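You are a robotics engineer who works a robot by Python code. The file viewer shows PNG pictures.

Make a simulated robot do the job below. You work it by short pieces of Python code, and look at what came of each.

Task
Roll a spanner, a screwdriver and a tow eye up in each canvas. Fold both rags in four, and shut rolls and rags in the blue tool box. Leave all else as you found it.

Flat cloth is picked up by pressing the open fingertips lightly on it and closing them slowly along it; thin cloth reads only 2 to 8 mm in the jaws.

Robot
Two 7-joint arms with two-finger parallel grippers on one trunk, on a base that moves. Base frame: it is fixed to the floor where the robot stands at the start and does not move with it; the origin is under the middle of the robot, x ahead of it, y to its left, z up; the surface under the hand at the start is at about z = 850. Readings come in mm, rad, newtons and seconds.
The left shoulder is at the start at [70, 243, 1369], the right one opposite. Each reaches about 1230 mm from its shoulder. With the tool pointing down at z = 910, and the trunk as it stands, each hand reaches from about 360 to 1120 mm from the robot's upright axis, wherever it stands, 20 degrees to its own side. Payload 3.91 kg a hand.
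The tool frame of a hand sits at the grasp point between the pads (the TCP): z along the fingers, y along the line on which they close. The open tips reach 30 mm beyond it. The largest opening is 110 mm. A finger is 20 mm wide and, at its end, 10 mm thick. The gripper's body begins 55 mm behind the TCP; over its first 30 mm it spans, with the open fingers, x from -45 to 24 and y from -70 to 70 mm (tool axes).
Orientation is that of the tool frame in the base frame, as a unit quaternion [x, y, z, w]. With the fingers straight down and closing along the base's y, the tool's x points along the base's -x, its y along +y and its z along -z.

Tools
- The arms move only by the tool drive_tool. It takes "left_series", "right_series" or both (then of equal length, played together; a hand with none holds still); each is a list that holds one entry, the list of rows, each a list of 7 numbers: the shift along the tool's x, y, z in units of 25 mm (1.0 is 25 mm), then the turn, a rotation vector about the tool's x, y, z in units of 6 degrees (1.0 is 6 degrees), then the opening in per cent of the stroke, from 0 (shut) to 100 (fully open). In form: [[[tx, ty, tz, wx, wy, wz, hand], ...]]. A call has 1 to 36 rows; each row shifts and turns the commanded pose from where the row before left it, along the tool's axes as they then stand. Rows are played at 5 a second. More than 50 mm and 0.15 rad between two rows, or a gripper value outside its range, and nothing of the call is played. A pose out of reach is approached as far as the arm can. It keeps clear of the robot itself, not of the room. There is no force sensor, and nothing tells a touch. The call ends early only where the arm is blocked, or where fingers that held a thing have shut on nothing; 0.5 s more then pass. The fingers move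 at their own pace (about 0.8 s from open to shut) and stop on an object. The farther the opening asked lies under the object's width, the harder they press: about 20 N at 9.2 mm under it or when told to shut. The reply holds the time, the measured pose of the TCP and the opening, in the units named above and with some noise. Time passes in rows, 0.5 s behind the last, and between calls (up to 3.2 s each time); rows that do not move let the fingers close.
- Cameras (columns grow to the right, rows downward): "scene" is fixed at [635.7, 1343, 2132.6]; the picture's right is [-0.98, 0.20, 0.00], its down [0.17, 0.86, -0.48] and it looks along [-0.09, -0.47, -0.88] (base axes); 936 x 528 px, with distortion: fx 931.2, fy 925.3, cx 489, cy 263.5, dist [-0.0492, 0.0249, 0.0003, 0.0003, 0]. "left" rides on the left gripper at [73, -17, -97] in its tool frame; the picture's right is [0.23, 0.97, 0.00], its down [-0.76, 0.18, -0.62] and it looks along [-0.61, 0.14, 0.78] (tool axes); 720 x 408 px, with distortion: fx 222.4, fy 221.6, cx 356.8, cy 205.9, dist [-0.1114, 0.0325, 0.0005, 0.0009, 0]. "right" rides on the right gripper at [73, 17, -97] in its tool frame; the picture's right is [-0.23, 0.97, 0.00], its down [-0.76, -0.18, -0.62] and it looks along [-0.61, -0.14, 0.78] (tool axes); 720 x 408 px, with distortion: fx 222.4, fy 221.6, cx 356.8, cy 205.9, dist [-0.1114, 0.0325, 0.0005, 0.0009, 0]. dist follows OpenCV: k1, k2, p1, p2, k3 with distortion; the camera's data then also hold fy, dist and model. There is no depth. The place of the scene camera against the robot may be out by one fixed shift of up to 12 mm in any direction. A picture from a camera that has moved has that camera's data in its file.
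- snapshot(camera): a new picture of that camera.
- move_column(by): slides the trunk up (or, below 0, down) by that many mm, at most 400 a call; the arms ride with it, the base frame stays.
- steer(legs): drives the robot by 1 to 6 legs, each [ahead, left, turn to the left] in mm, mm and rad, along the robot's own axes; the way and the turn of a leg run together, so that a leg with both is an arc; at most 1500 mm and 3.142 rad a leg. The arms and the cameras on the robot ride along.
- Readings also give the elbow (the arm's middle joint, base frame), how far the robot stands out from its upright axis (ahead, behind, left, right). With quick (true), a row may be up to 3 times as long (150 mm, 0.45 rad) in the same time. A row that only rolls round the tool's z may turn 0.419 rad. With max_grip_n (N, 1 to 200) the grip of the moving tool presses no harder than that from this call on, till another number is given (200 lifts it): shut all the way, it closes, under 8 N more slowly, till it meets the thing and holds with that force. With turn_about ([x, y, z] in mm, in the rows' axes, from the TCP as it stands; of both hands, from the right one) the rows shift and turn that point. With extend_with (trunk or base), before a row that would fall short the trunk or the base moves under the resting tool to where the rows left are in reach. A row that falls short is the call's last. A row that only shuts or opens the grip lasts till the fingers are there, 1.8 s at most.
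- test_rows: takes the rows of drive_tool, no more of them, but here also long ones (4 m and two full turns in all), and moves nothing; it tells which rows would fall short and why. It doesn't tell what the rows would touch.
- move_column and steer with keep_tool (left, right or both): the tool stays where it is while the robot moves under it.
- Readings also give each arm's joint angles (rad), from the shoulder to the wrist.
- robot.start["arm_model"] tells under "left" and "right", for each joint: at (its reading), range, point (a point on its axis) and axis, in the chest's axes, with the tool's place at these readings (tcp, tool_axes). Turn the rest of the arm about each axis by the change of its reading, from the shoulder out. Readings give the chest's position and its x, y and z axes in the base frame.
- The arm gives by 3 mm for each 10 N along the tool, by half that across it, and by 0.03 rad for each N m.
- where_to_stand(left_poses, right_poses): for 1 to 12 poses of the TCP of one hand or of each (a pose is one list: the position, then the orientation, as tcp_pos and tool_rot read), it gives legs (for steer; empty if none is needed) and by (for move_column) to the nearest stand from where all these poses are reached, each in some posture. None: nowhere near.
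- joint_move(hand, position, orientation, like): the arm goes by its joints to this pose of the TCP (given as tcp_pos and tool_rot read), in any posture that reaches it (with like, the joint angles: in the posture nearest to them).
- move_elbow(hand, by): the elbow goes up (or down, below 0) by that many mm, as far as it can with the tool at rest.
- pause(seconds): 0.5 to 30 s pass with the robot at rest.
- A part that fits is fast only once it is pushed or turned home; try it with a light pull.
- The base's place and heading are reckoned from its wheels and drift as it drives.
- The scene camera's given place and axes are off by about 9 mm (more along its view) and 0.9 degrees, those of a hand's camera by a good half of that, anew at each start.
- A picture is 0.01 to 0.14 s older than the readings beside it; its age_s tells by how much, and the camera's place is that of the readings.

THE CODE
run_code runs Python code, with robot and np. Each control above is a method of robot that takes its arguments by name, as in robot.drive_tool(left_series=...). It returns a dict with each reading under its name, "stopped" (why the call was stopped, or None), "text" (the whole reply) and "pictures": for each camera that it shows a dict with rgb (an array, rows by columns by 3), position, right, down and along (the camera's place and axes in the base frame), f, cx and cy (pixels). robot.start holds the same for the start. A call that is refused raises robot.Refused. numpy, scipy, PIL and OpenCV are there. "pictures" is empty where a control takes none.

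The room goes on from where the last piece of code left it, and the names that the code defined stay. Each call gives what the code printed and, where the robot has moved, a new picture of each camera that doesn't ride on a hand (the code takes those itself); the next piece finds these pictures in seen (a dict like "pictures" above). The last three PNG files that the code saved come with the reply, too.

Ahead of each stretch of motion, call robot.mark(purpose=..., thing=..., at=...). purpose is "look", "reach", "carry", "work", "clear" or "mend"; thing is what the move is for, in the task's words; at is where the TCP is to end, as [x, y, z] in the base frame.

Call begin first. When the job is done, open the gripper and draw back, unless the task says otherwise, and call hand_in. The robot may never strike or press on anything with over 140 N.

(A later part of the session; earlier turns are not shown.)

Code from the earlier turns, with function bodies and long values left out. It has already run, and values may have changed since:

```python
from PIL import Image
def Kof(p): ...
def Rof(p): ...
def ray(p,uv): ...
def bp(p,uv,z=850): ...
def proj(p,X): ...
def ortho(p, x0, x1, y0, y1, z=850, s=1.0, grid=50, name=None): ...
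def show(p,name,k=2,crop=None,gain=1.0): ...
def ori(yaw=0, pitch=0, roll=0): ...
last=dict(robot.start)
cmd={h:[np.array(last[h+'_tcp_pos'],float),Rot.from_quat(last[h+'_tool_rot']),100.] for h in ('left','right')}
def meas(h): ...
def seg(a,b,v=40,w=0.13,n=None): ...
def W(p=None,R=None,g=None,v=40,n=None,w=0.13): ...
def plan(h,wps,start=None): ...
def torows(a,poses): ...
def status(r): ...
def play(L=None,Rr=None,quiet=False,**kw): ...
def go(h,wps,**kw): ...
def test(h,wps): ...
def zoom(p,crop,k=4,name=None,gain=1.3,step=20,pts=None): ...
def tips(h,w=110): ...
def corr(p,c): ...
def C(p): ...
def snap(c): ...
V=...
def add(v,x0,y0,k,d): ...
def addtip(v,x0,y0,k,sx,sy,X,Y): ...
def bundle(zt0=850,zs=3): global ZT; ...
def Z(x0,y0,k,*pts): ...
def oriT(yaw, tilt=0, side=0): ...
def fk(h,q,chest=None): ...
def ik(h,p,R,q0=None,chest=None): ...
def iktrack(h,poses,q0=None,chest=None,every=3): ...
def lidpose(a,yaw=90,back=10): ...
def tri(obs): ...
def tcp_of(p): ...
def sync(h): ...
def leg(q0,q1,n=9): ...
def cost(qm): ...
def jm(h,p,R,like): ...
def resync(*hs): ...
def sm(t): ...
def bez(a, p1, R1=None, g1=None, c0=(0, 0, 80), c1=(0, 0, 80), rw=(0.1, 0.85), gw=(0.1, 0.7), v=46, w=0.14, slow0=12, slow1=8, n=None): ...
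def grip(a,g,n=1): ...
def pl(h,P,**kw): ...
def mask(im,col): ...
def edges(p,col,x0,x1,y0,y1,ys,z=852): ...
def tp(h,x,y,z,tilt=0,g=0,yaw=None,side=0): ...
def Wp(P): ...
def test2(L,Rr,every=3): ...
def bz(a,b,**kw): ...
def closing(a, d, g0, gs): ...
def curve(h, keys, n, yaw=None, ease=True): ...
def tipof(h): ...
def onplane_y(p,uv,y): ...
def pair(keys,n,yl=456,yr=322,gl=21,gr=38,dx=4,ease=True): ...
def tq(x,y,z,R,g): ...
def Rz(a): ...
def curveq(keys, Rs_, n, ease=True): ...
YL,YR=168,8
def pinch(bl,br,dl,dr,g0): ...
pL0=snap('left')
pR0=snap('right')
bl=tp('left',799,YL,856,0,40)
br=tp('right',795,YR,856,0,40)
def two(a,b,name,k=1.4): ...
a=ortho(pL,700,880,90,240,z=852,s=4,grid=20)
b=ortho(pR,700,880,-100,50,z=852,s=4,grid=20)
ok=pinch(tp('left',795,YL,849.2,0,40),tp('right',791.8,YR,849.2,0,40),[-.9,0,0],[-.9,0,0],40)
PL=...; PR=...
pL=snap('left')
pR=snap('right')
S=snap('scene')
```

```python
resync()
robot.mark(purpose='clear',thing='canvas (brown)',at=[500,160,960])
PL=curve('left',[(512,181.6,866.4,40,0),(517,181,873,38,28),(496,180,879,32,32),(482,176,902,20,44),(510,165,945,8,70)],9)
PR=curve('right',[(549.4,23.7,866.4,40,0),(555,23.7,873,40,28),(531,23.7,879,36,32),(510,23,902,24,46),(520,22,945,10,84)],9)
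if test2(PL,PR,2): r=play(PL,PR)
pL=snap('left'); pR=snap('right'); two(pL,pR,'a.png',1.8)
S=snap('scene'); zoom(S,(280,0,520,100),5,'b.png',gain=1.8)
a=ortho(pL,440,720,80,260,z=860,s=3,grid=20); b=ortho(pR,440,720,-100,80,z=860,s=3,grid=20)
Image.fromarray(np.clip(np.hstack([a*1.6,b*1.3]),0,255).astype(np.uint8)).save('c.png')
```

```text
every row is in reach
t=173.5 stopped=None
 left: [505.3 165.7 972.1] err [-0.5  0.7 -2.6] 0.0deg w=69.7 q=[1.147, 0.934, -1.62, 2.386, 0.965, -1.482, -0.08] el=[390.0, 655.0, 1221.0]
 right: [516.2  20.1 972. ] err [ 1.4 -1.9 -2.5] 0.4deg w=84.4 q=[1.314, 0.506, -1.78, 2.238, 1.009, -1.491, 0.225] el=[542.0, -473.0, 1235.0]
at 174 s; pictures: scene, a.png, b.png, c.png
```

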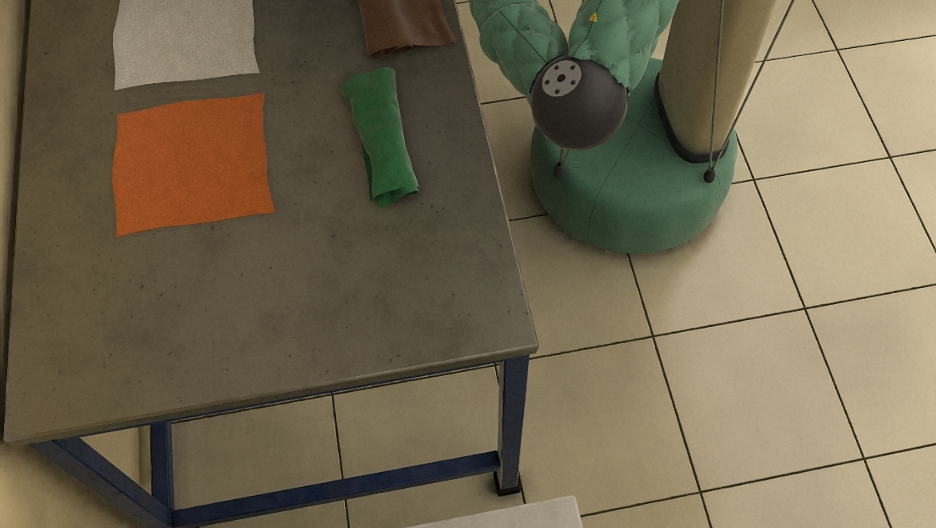

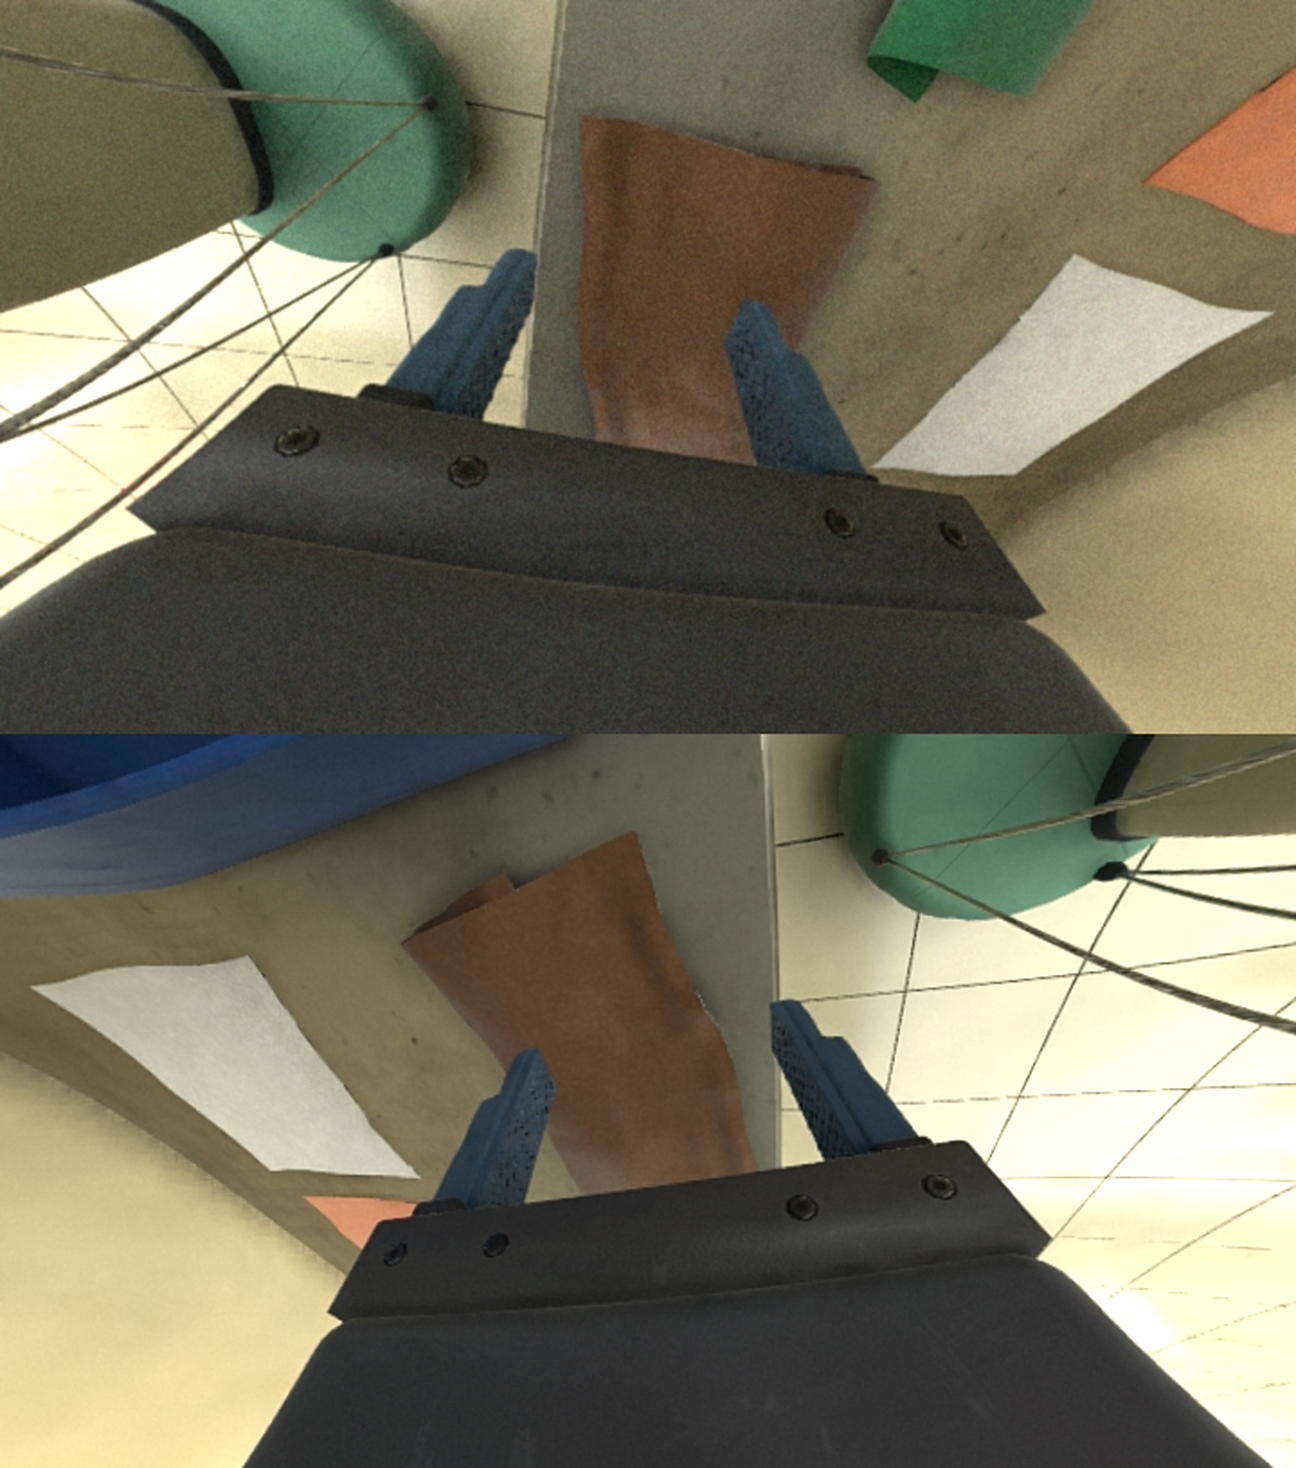

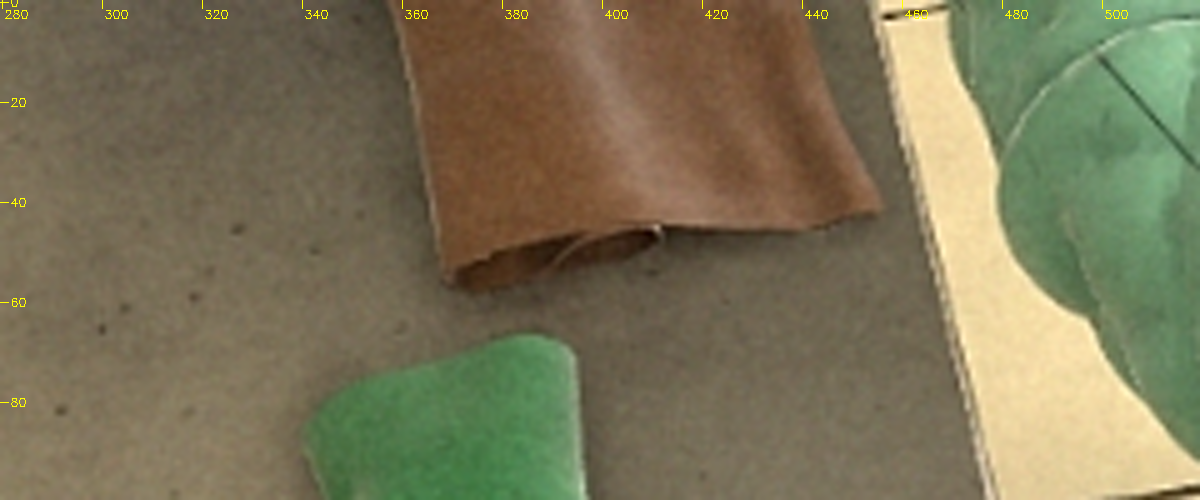

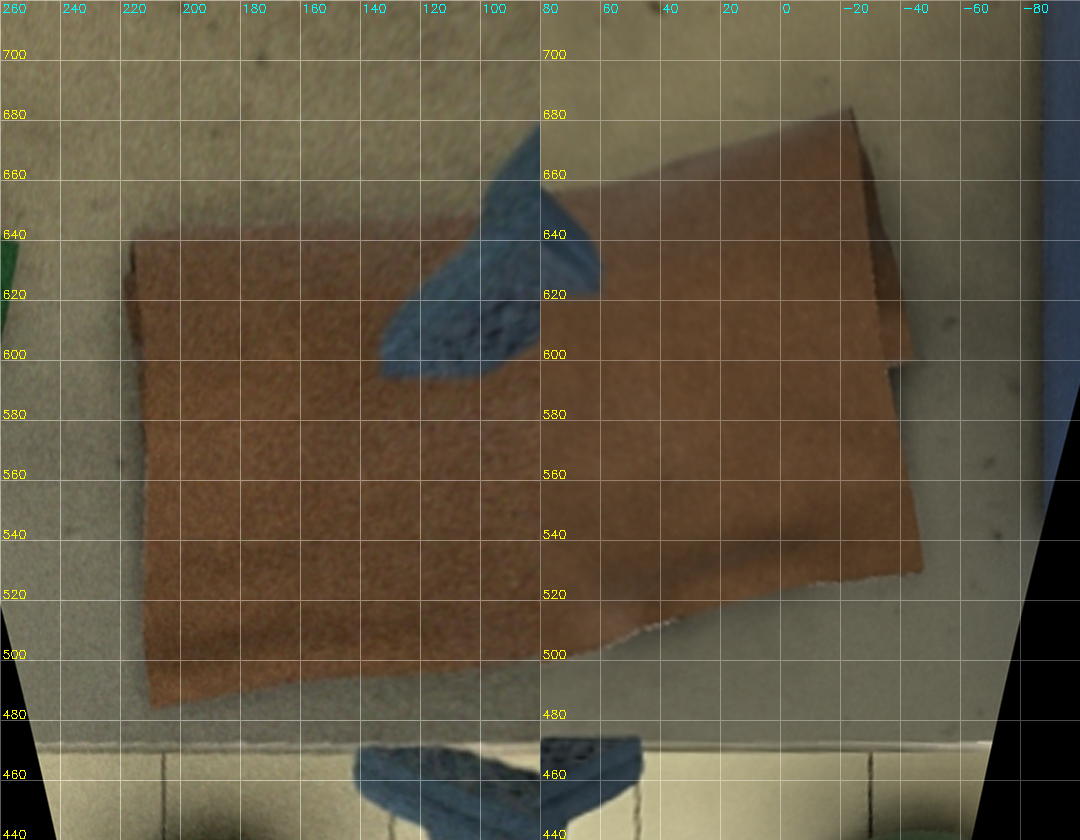

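```python
resync()
YL,YR=152,22
bl=tp('left',605,YL,854.5,0,92); br=tp('right',624,YR,854.5,0,100)
PL=bz(cmd['left'],bl,c0=(50,0,0),c1=(0,0,70),slow0=25,slow1=4,n=8,rw=(0,.7),gw=(0,.5)); PR=bz(cmd['right'],br,c0=(50,0,0),c1=(0,0,70),slow0=25,slow1=4,n=8,rw=(0,.7),gw=(0,.5))
if test2(PL,PR,2):
    robot.mark(purpose='reach',thing='canvas roll (brown)',at=bl[0].tolist())
    r=play(PL,PR)
    pL0=snap('left'); pR0=snap('right'); two(pL0,pR0,'a.png',1.5)
```

```text
every row is in reach
t=176.2 stopped=None
 left: [605.1 152.2 885. ] err [0.1 0.2 0.5] 0.3deg w=92.0 q=[1.126, 0.813, -1.637, 2.051, 1.098, -1.372, -0.274] el=[429.0, 610.0, 1194.0]
 right: [623.6  22.  885.4] err [-0.4  0.   0.9] 0.1deg w=100.3 q=[1.251, 0.478, -1.765, 1.895, 1.175, -1.346, -0.082] el=[539.0, -459.0, 1205.0]
at 176 s; pictures: scene, a.png
```

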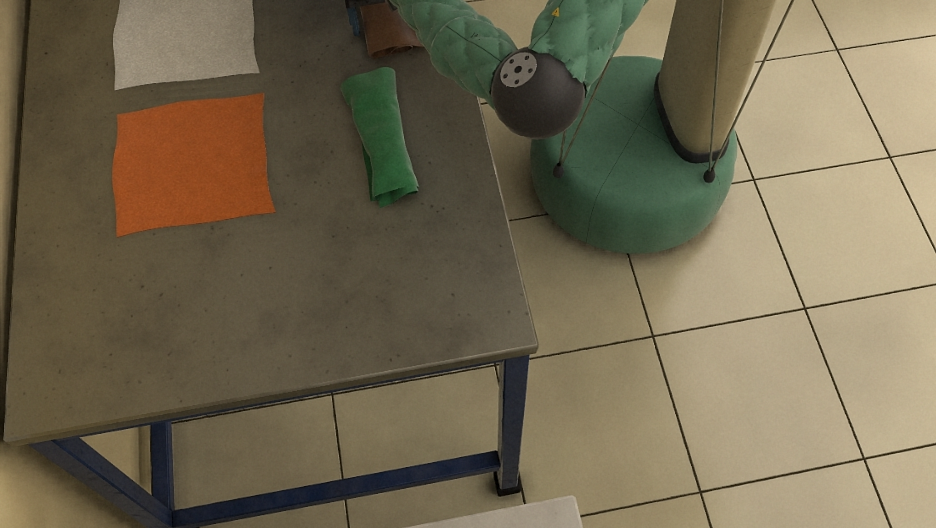

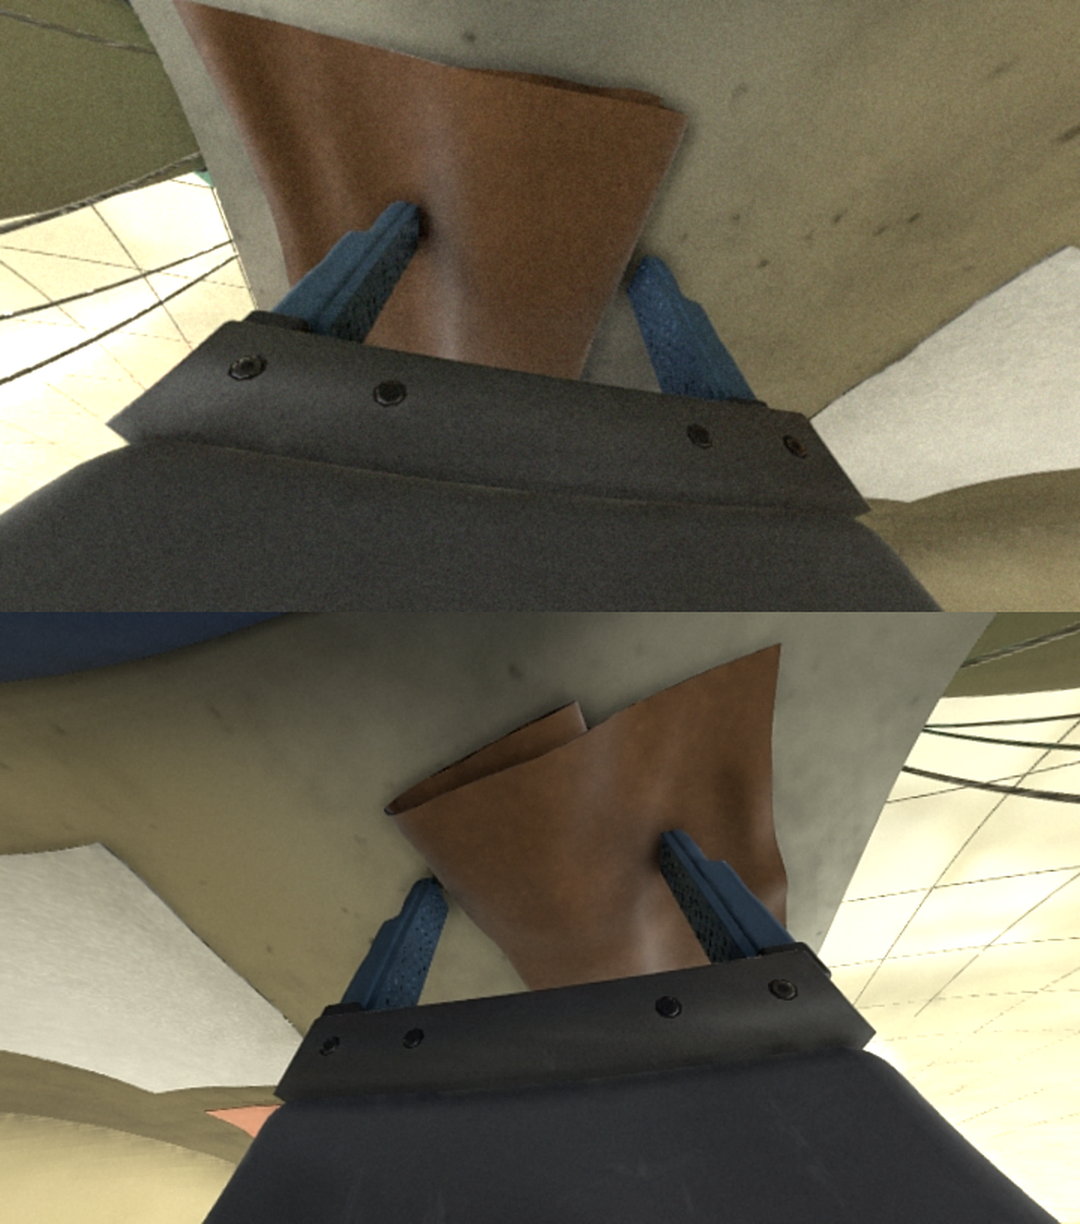

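```python
PL=[tp('left',x,YL,853.8,0,g) for x,g in [(606,84),(609,75),(612,66),(615,57),(617,48),(619,40),(620,31),(620,22)]]
PR=[tp('right',x,YR,853.6,0,g) for x,g in [(625,91),(627,82),(630,73),(632,65),(634,57),(634,50),(634,43),(634,37)]]
r=play(PL,PR,max_grip_n=20)
pL=snap('left'); pR=snap('right'); two(pL,pR,'a.png',1.5)
```

```text
t=178.4 stopped=None
 left: [620.5 152.3 884.3] err [0.5 0.3 0.5] 0.3deg w=30.2 q=[1.129, 0.801, -1.628, 2.014, 1.119, -1.37, -0.297] el=[433.0, 605.0, 1195.0]
 right: [633.8  22.8 885.8] err [-0.2  0.8  2.2] 0.7deg w=54.7 q=[1.258, 0.473, -1.766, 1.871, 1.192, -1.337, -0.091] el=[542.0, -457.0, 1209.0]
at 178 s; pictures: scene, a.png
```

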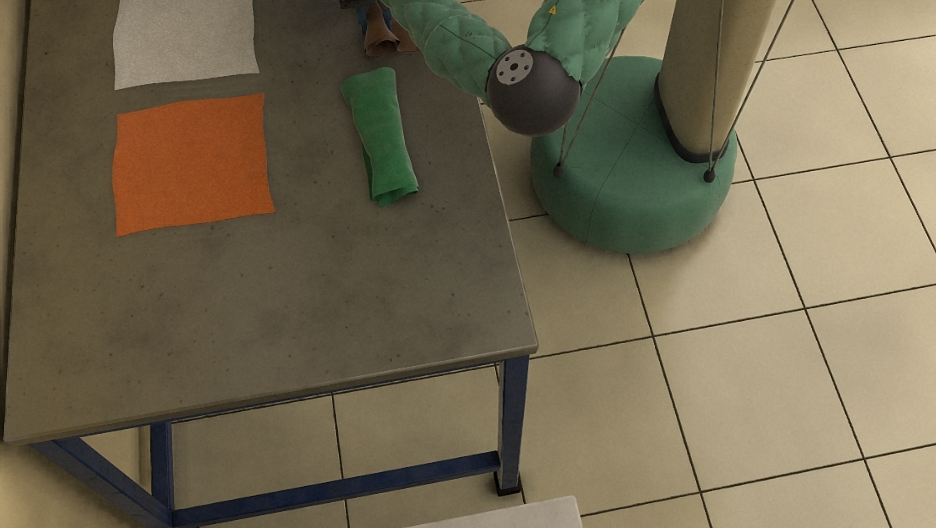

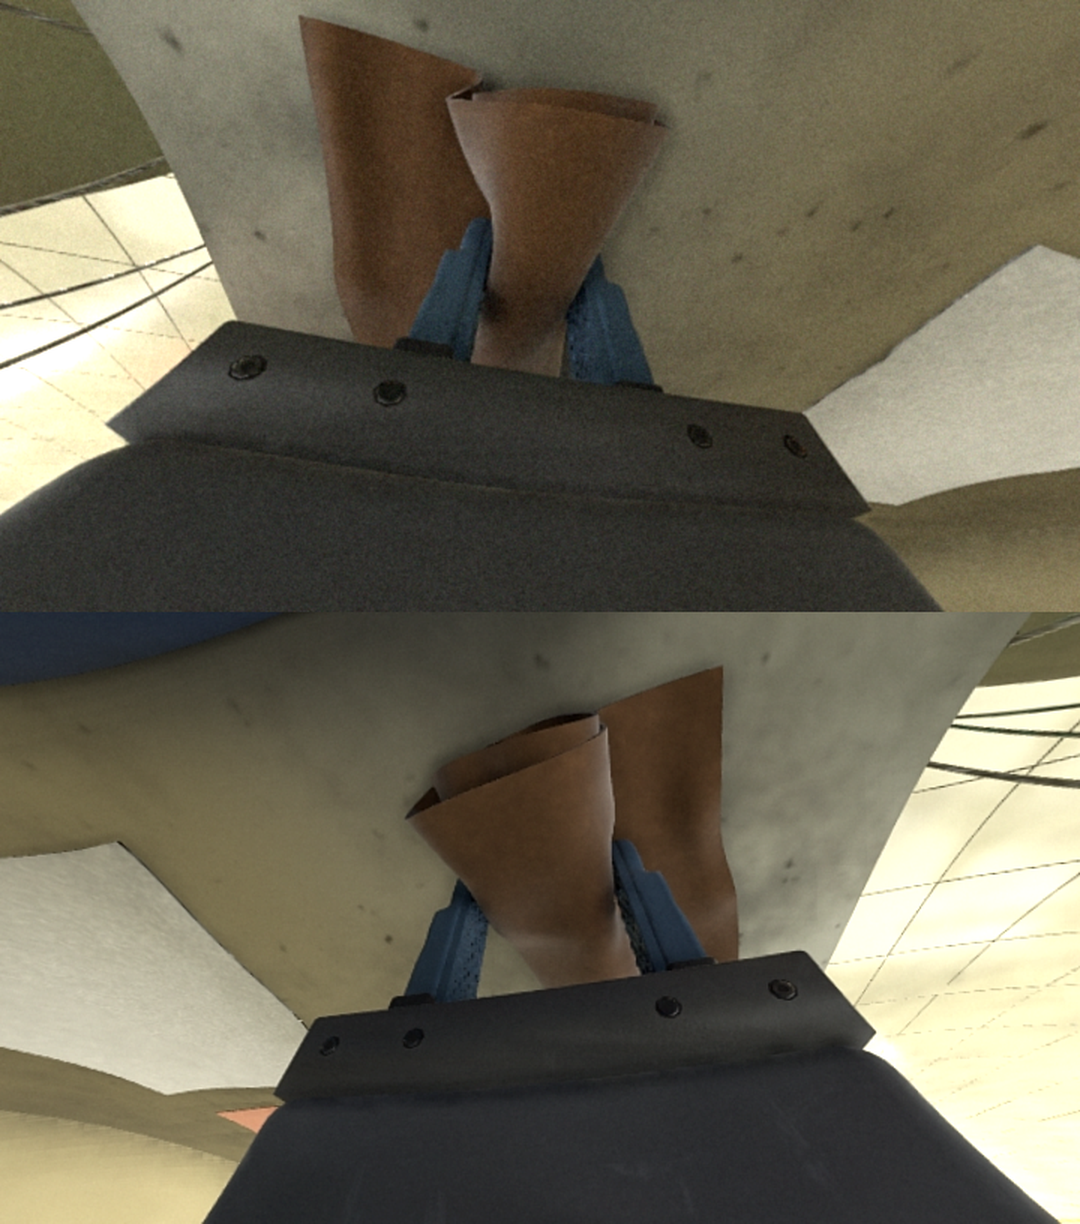

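```python
kw=dict(yl=YL,yr=YR,gl=21,gr=37,dx=14)
L1,R1=pair([(620,853.8,0),(626,876,6),(658,910,20),(720,936,37),(772,943,45)],13,**kw)
L2,R2=pair([(772,943,45),(755,923,46),(727,905,46),(693,890,44)],8,ease=False,**kw)
if test2(L1+L2,R1+R2,2):
    robot.mark(purpose='work',thing='canvas roll (brown): roll it onto its tail',at=[625,YL,888])
    r=play(L1+[L1[-1]]+L2,R1+[R1[-1]]+R2)
pL=snap('left'); pR=snap('right'); two(pL,pR,'a.png',1.5)
S=snap('scene'); zoom(S,(280,0,520,100),5,'b.png',gain=1.8)
```

```text
every row is in reach
t=183.5 stopped=None
 left: [672.7 152.3 911.5] err [ 0.5  0.3 -0.1] 0.1deg w=30.4 q=[1.051, 0.841, -1.663, 2.142, 0.211, -1.292, 0.005] el=[405.0, 621.0, 1173.0]
 right: [682.4  22.3 922.3] err [0.2 0.3 1. ] 0.2deg w=54.2 q=[1.286, 0.469, -1.892, 2.016, 0.351, -1.426, 0.251] el=[545.0, -456.0, 1218.0]
at 183 s; pictures: scene, a.png, b.png
```

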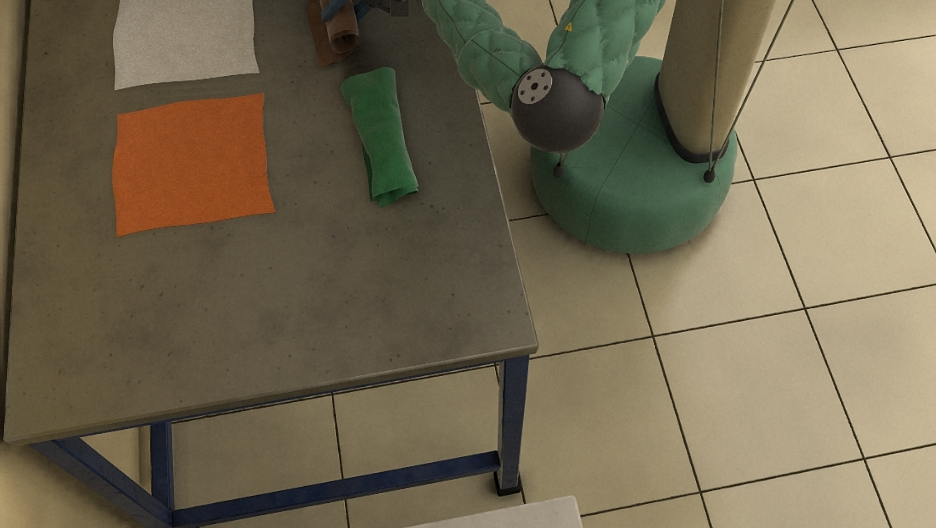

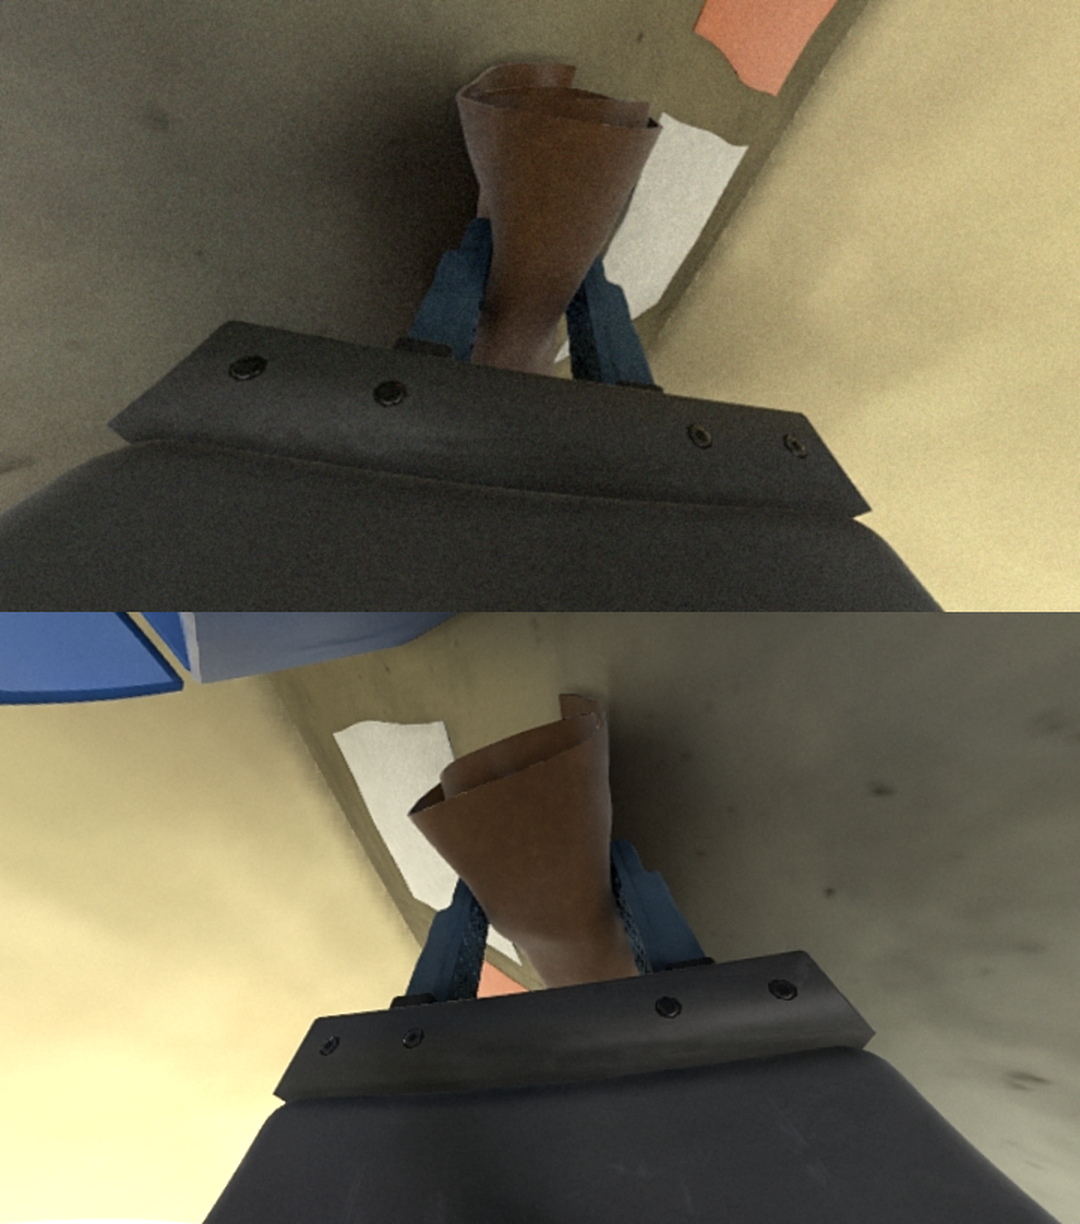

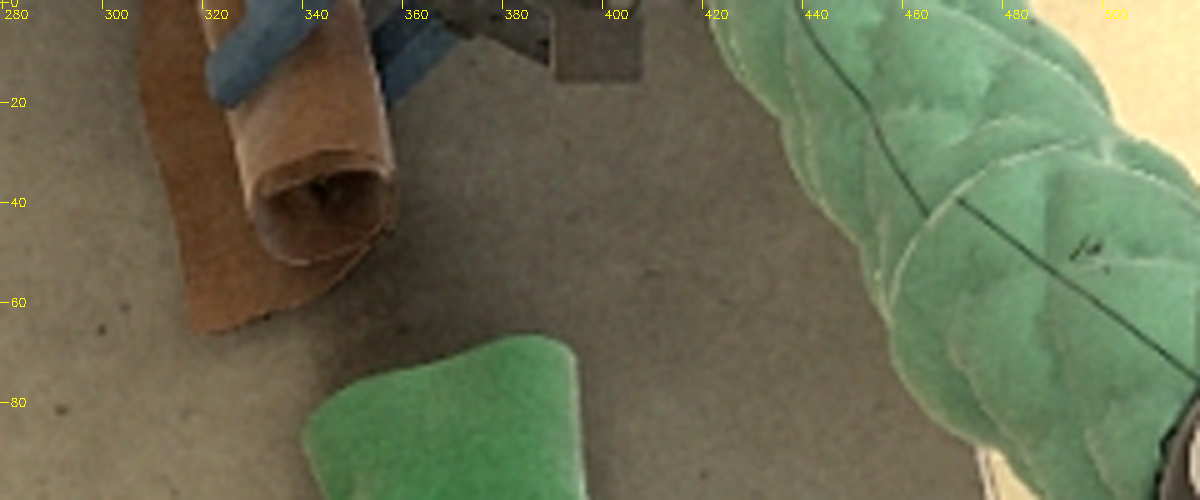

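```python
L1,R1=pair([(693,890,44),(662,879,30),(638,868,15),(625,858.5,0)],8,**kw)
r=play(L1,R1)
pL0=snap('left'); pR0=snap('right'); two(pL0,pR0,'a.png',1.4)
robot.mark(purpose='clear',thing='canvas roll (brown)',at=[700,200,1000])
PL=[tp('left',625,YL,859,0,48),tp('left',625,YL,861,0,68),tp('left',625,YL,872,0,78),tp('left',626,YL,895,0,78)]
PR=[tp('right',639,YR,859,0,70),tp('right',639,YR,861,0,86),tp('right',639,YR,872,0,92),tp('right',639,YR,895,0,92)]
PL+=bz(PL[-1],tp('left',690,205,975,0,70),c0=(0,0,40),c1=(-25,-20,-15),slow0=28,slow1=20,n=4)
PR+=bz(PR[-1],tp('right',690,30,975,0,70),c0=(0,0,40),c1=(-25,0,-15),slow0=28,slow1=20,n=4)
r=play(PL,PR)
pL=snap('left'); pR=snap('right'); two(pL,pR,'b.png',1.6)
S=snap('scene'); zoom(S,(280,0,520,220),4,'c.png',gain=1.6)
```

```text
t=185.4 stopped=None
 left: [625.5 152.5 888.9] err [0.5 0.5 0.4] 0.2deg w=30.2 q=[1.14, 0.799, -1.63, 2.012, 1.124, -1.375, -0.305] el=[436.0, 604.0, 1198.0]
 right: [638.9  22.8 891.5] err [-0.1  0.8  3. ] 0.5deg w=54.2 q=[1.269, 0.469, -1.765, 1.869, 1.196, -1.351, -0.096] el=[544.0, -455.0, 1213.0]
t=192.3 stopped=None
 left: [ 690.1  204.9 1005.1] err [ 0.1 -0.1  0.1] 0.3deg w=69.8 q=[1.279, 0.876, -1.539, 1.986, 1.316, -1.466, -0.452] el=[430.0, 634.0, 1262.0]
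 right: [ 689.9   30.2 1006.2] err [-0.1  0.2  1.2] 0.3deg w=69.7 q=[1.391, 0.468, -1.67, 1.85, 1.358, -1.442, -0.161] el=[561.0, -453.0, 1275.0]
at 192 s; pictures: scene, a.png, b.png, c.png
```

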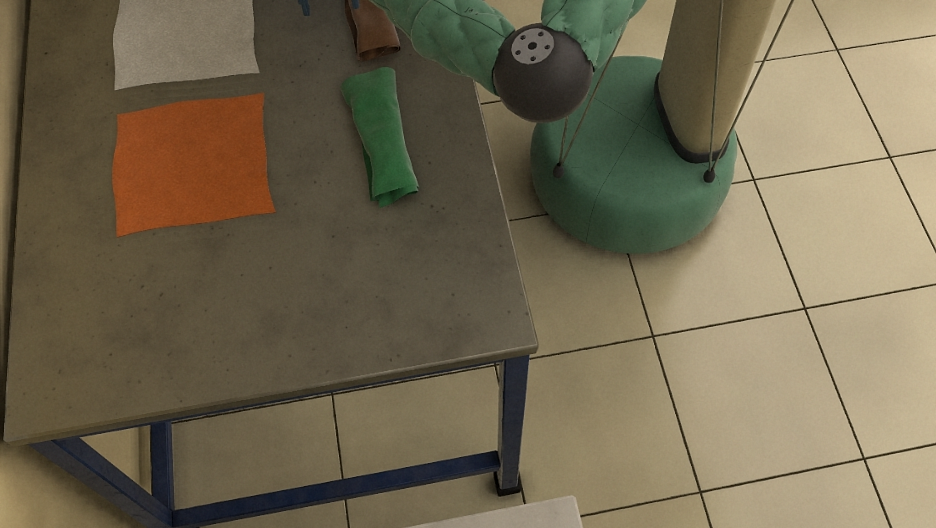

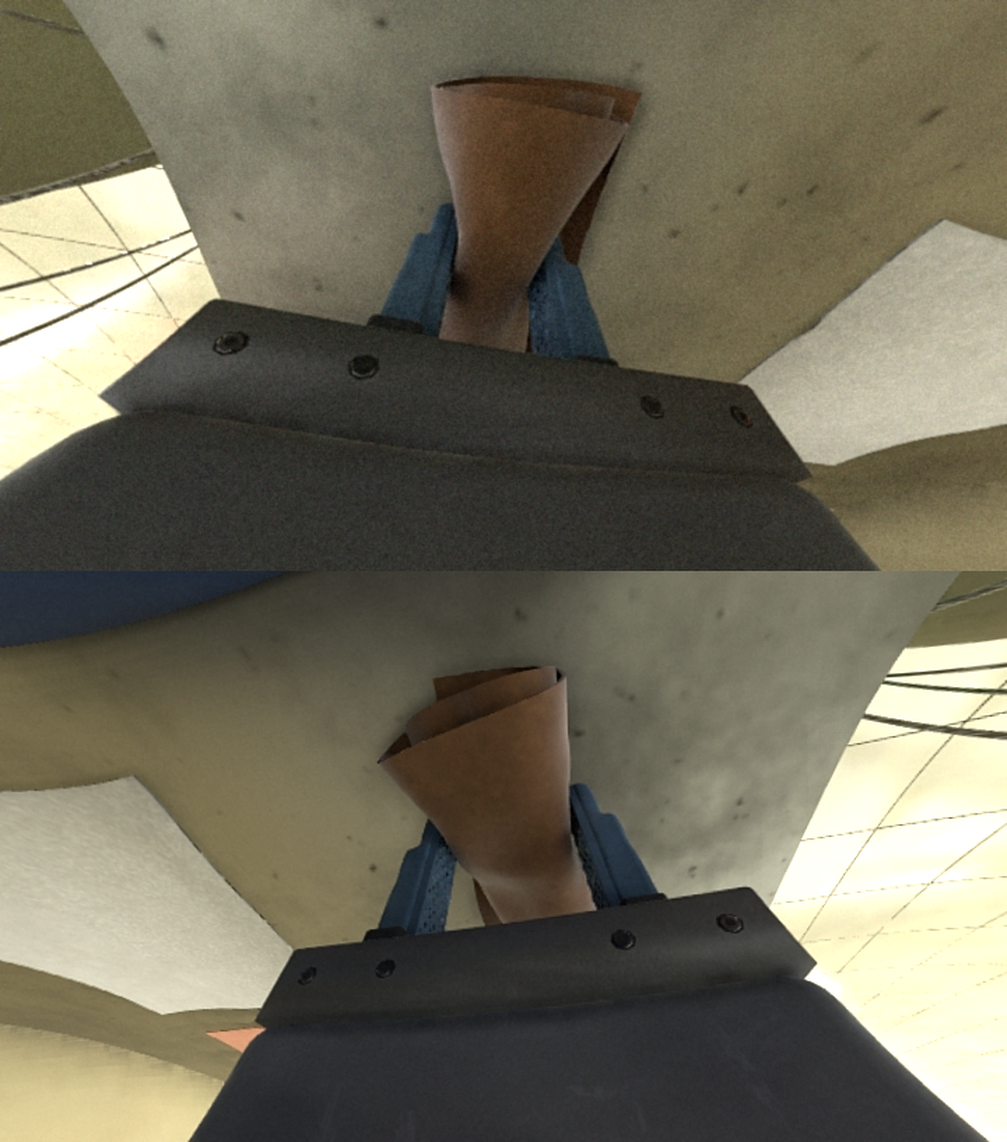

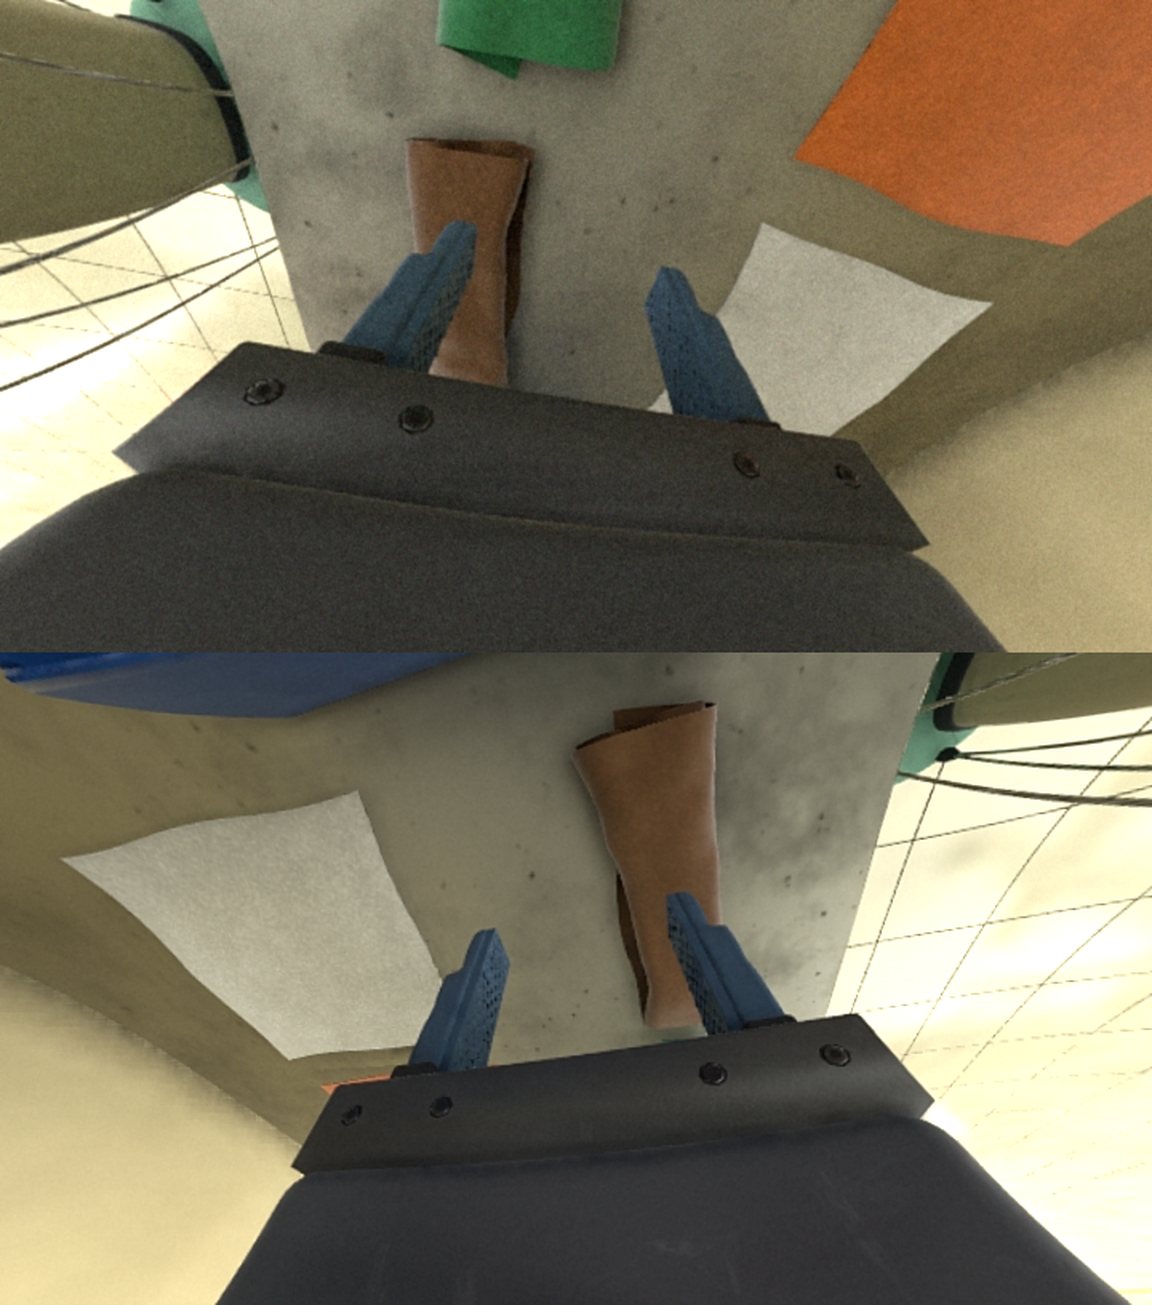

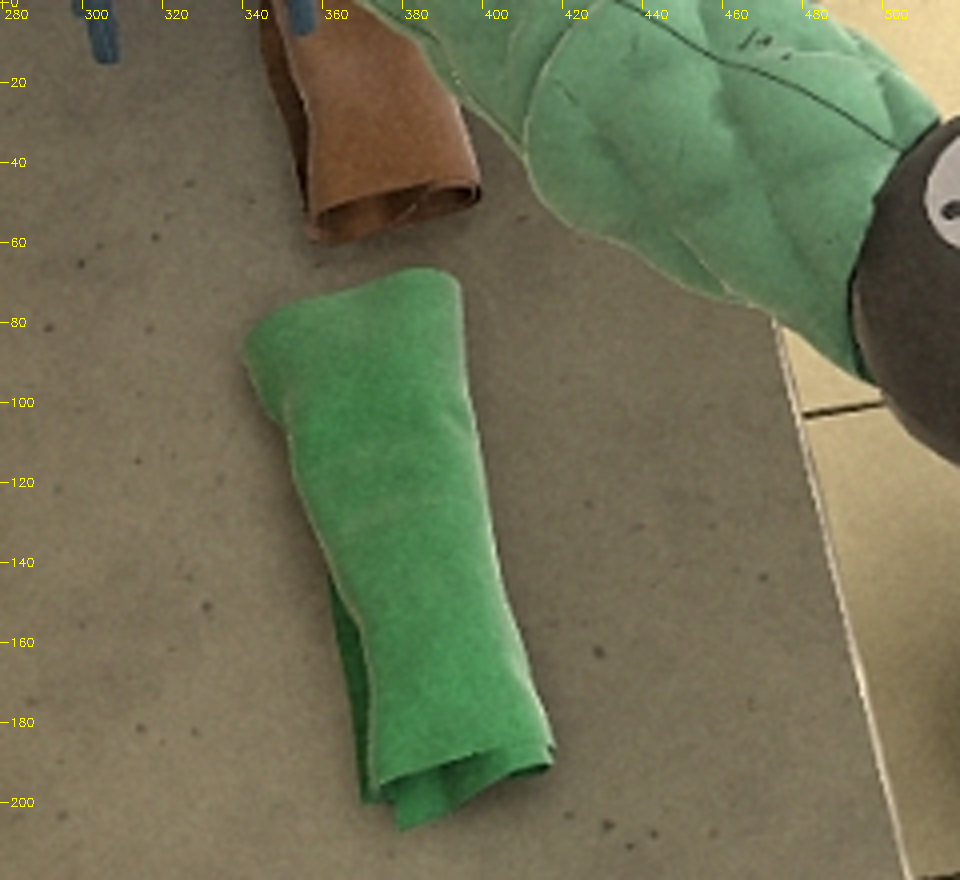

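```python
V['l5'],V['r6']=pL,pR
robot.mark(purpose='reach',thing='rag (orange)',at=[1060,463,880])
r=robot.steer(legs=[[130,200,0]]); last.update(r); print(r['text'])
for h in ('left','right'): cmd[h][0],cmd[h][1]=meas(h)
pL=snap('left'); pR=snap('right'); two(pL,pR,'a.png',2)
a=ortho(pL,780,1120,220,540,z=852,s=2.5,grid=20); b=ortho(pR,780,1120,220,540,z=852,s=2.5,grid=20)
Image.fromarray(np.clip(np.hstack([a*1.6,b*1.3]),0,255).astype(np.uint8)).save('b.png')
```

```text
t: 194.9
left_tcp_pos: [820.0, 407.2, 1004.7]
left_tool_rot: [0.706, 0.708, -0.002, 0.001]
left_gripper_width: 69.8
left_joint angles: [1.279, 0.876, -1.539, 1.986, 1.314, -1.466, -0.454]
left_elbow: [557.0, 835.0, 1262.0]
right_tcp_pos: [820.1, 232.3, 1005.7]
right_tool_rot: [-0.706, 0.708, 0.0, -0.001]
right_gripper_width: 69.7
right_joint angles: [1.391, 0.466, -1.67, 1.85, 1.356, -1.442, -0.161]
right_elbow: [692.0, -252.0, 1275.0]
trunk travel left (down, up): [-813.0, 127.0]
robot x, y, heading: [128.7, 196.1, -0.001]
stands out: [750.0, 270.0, 720.0, 530.0]
chest position: [144.1, 202.6, 1367.4]
chest axes: [[0.9999, 0.0022, -0.0106], [-0.0022, 1.0, -0.0024], [0.0105, 0.0025, 0.9999]]
at 195 s; pictures: scene, a.png, b.png
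```

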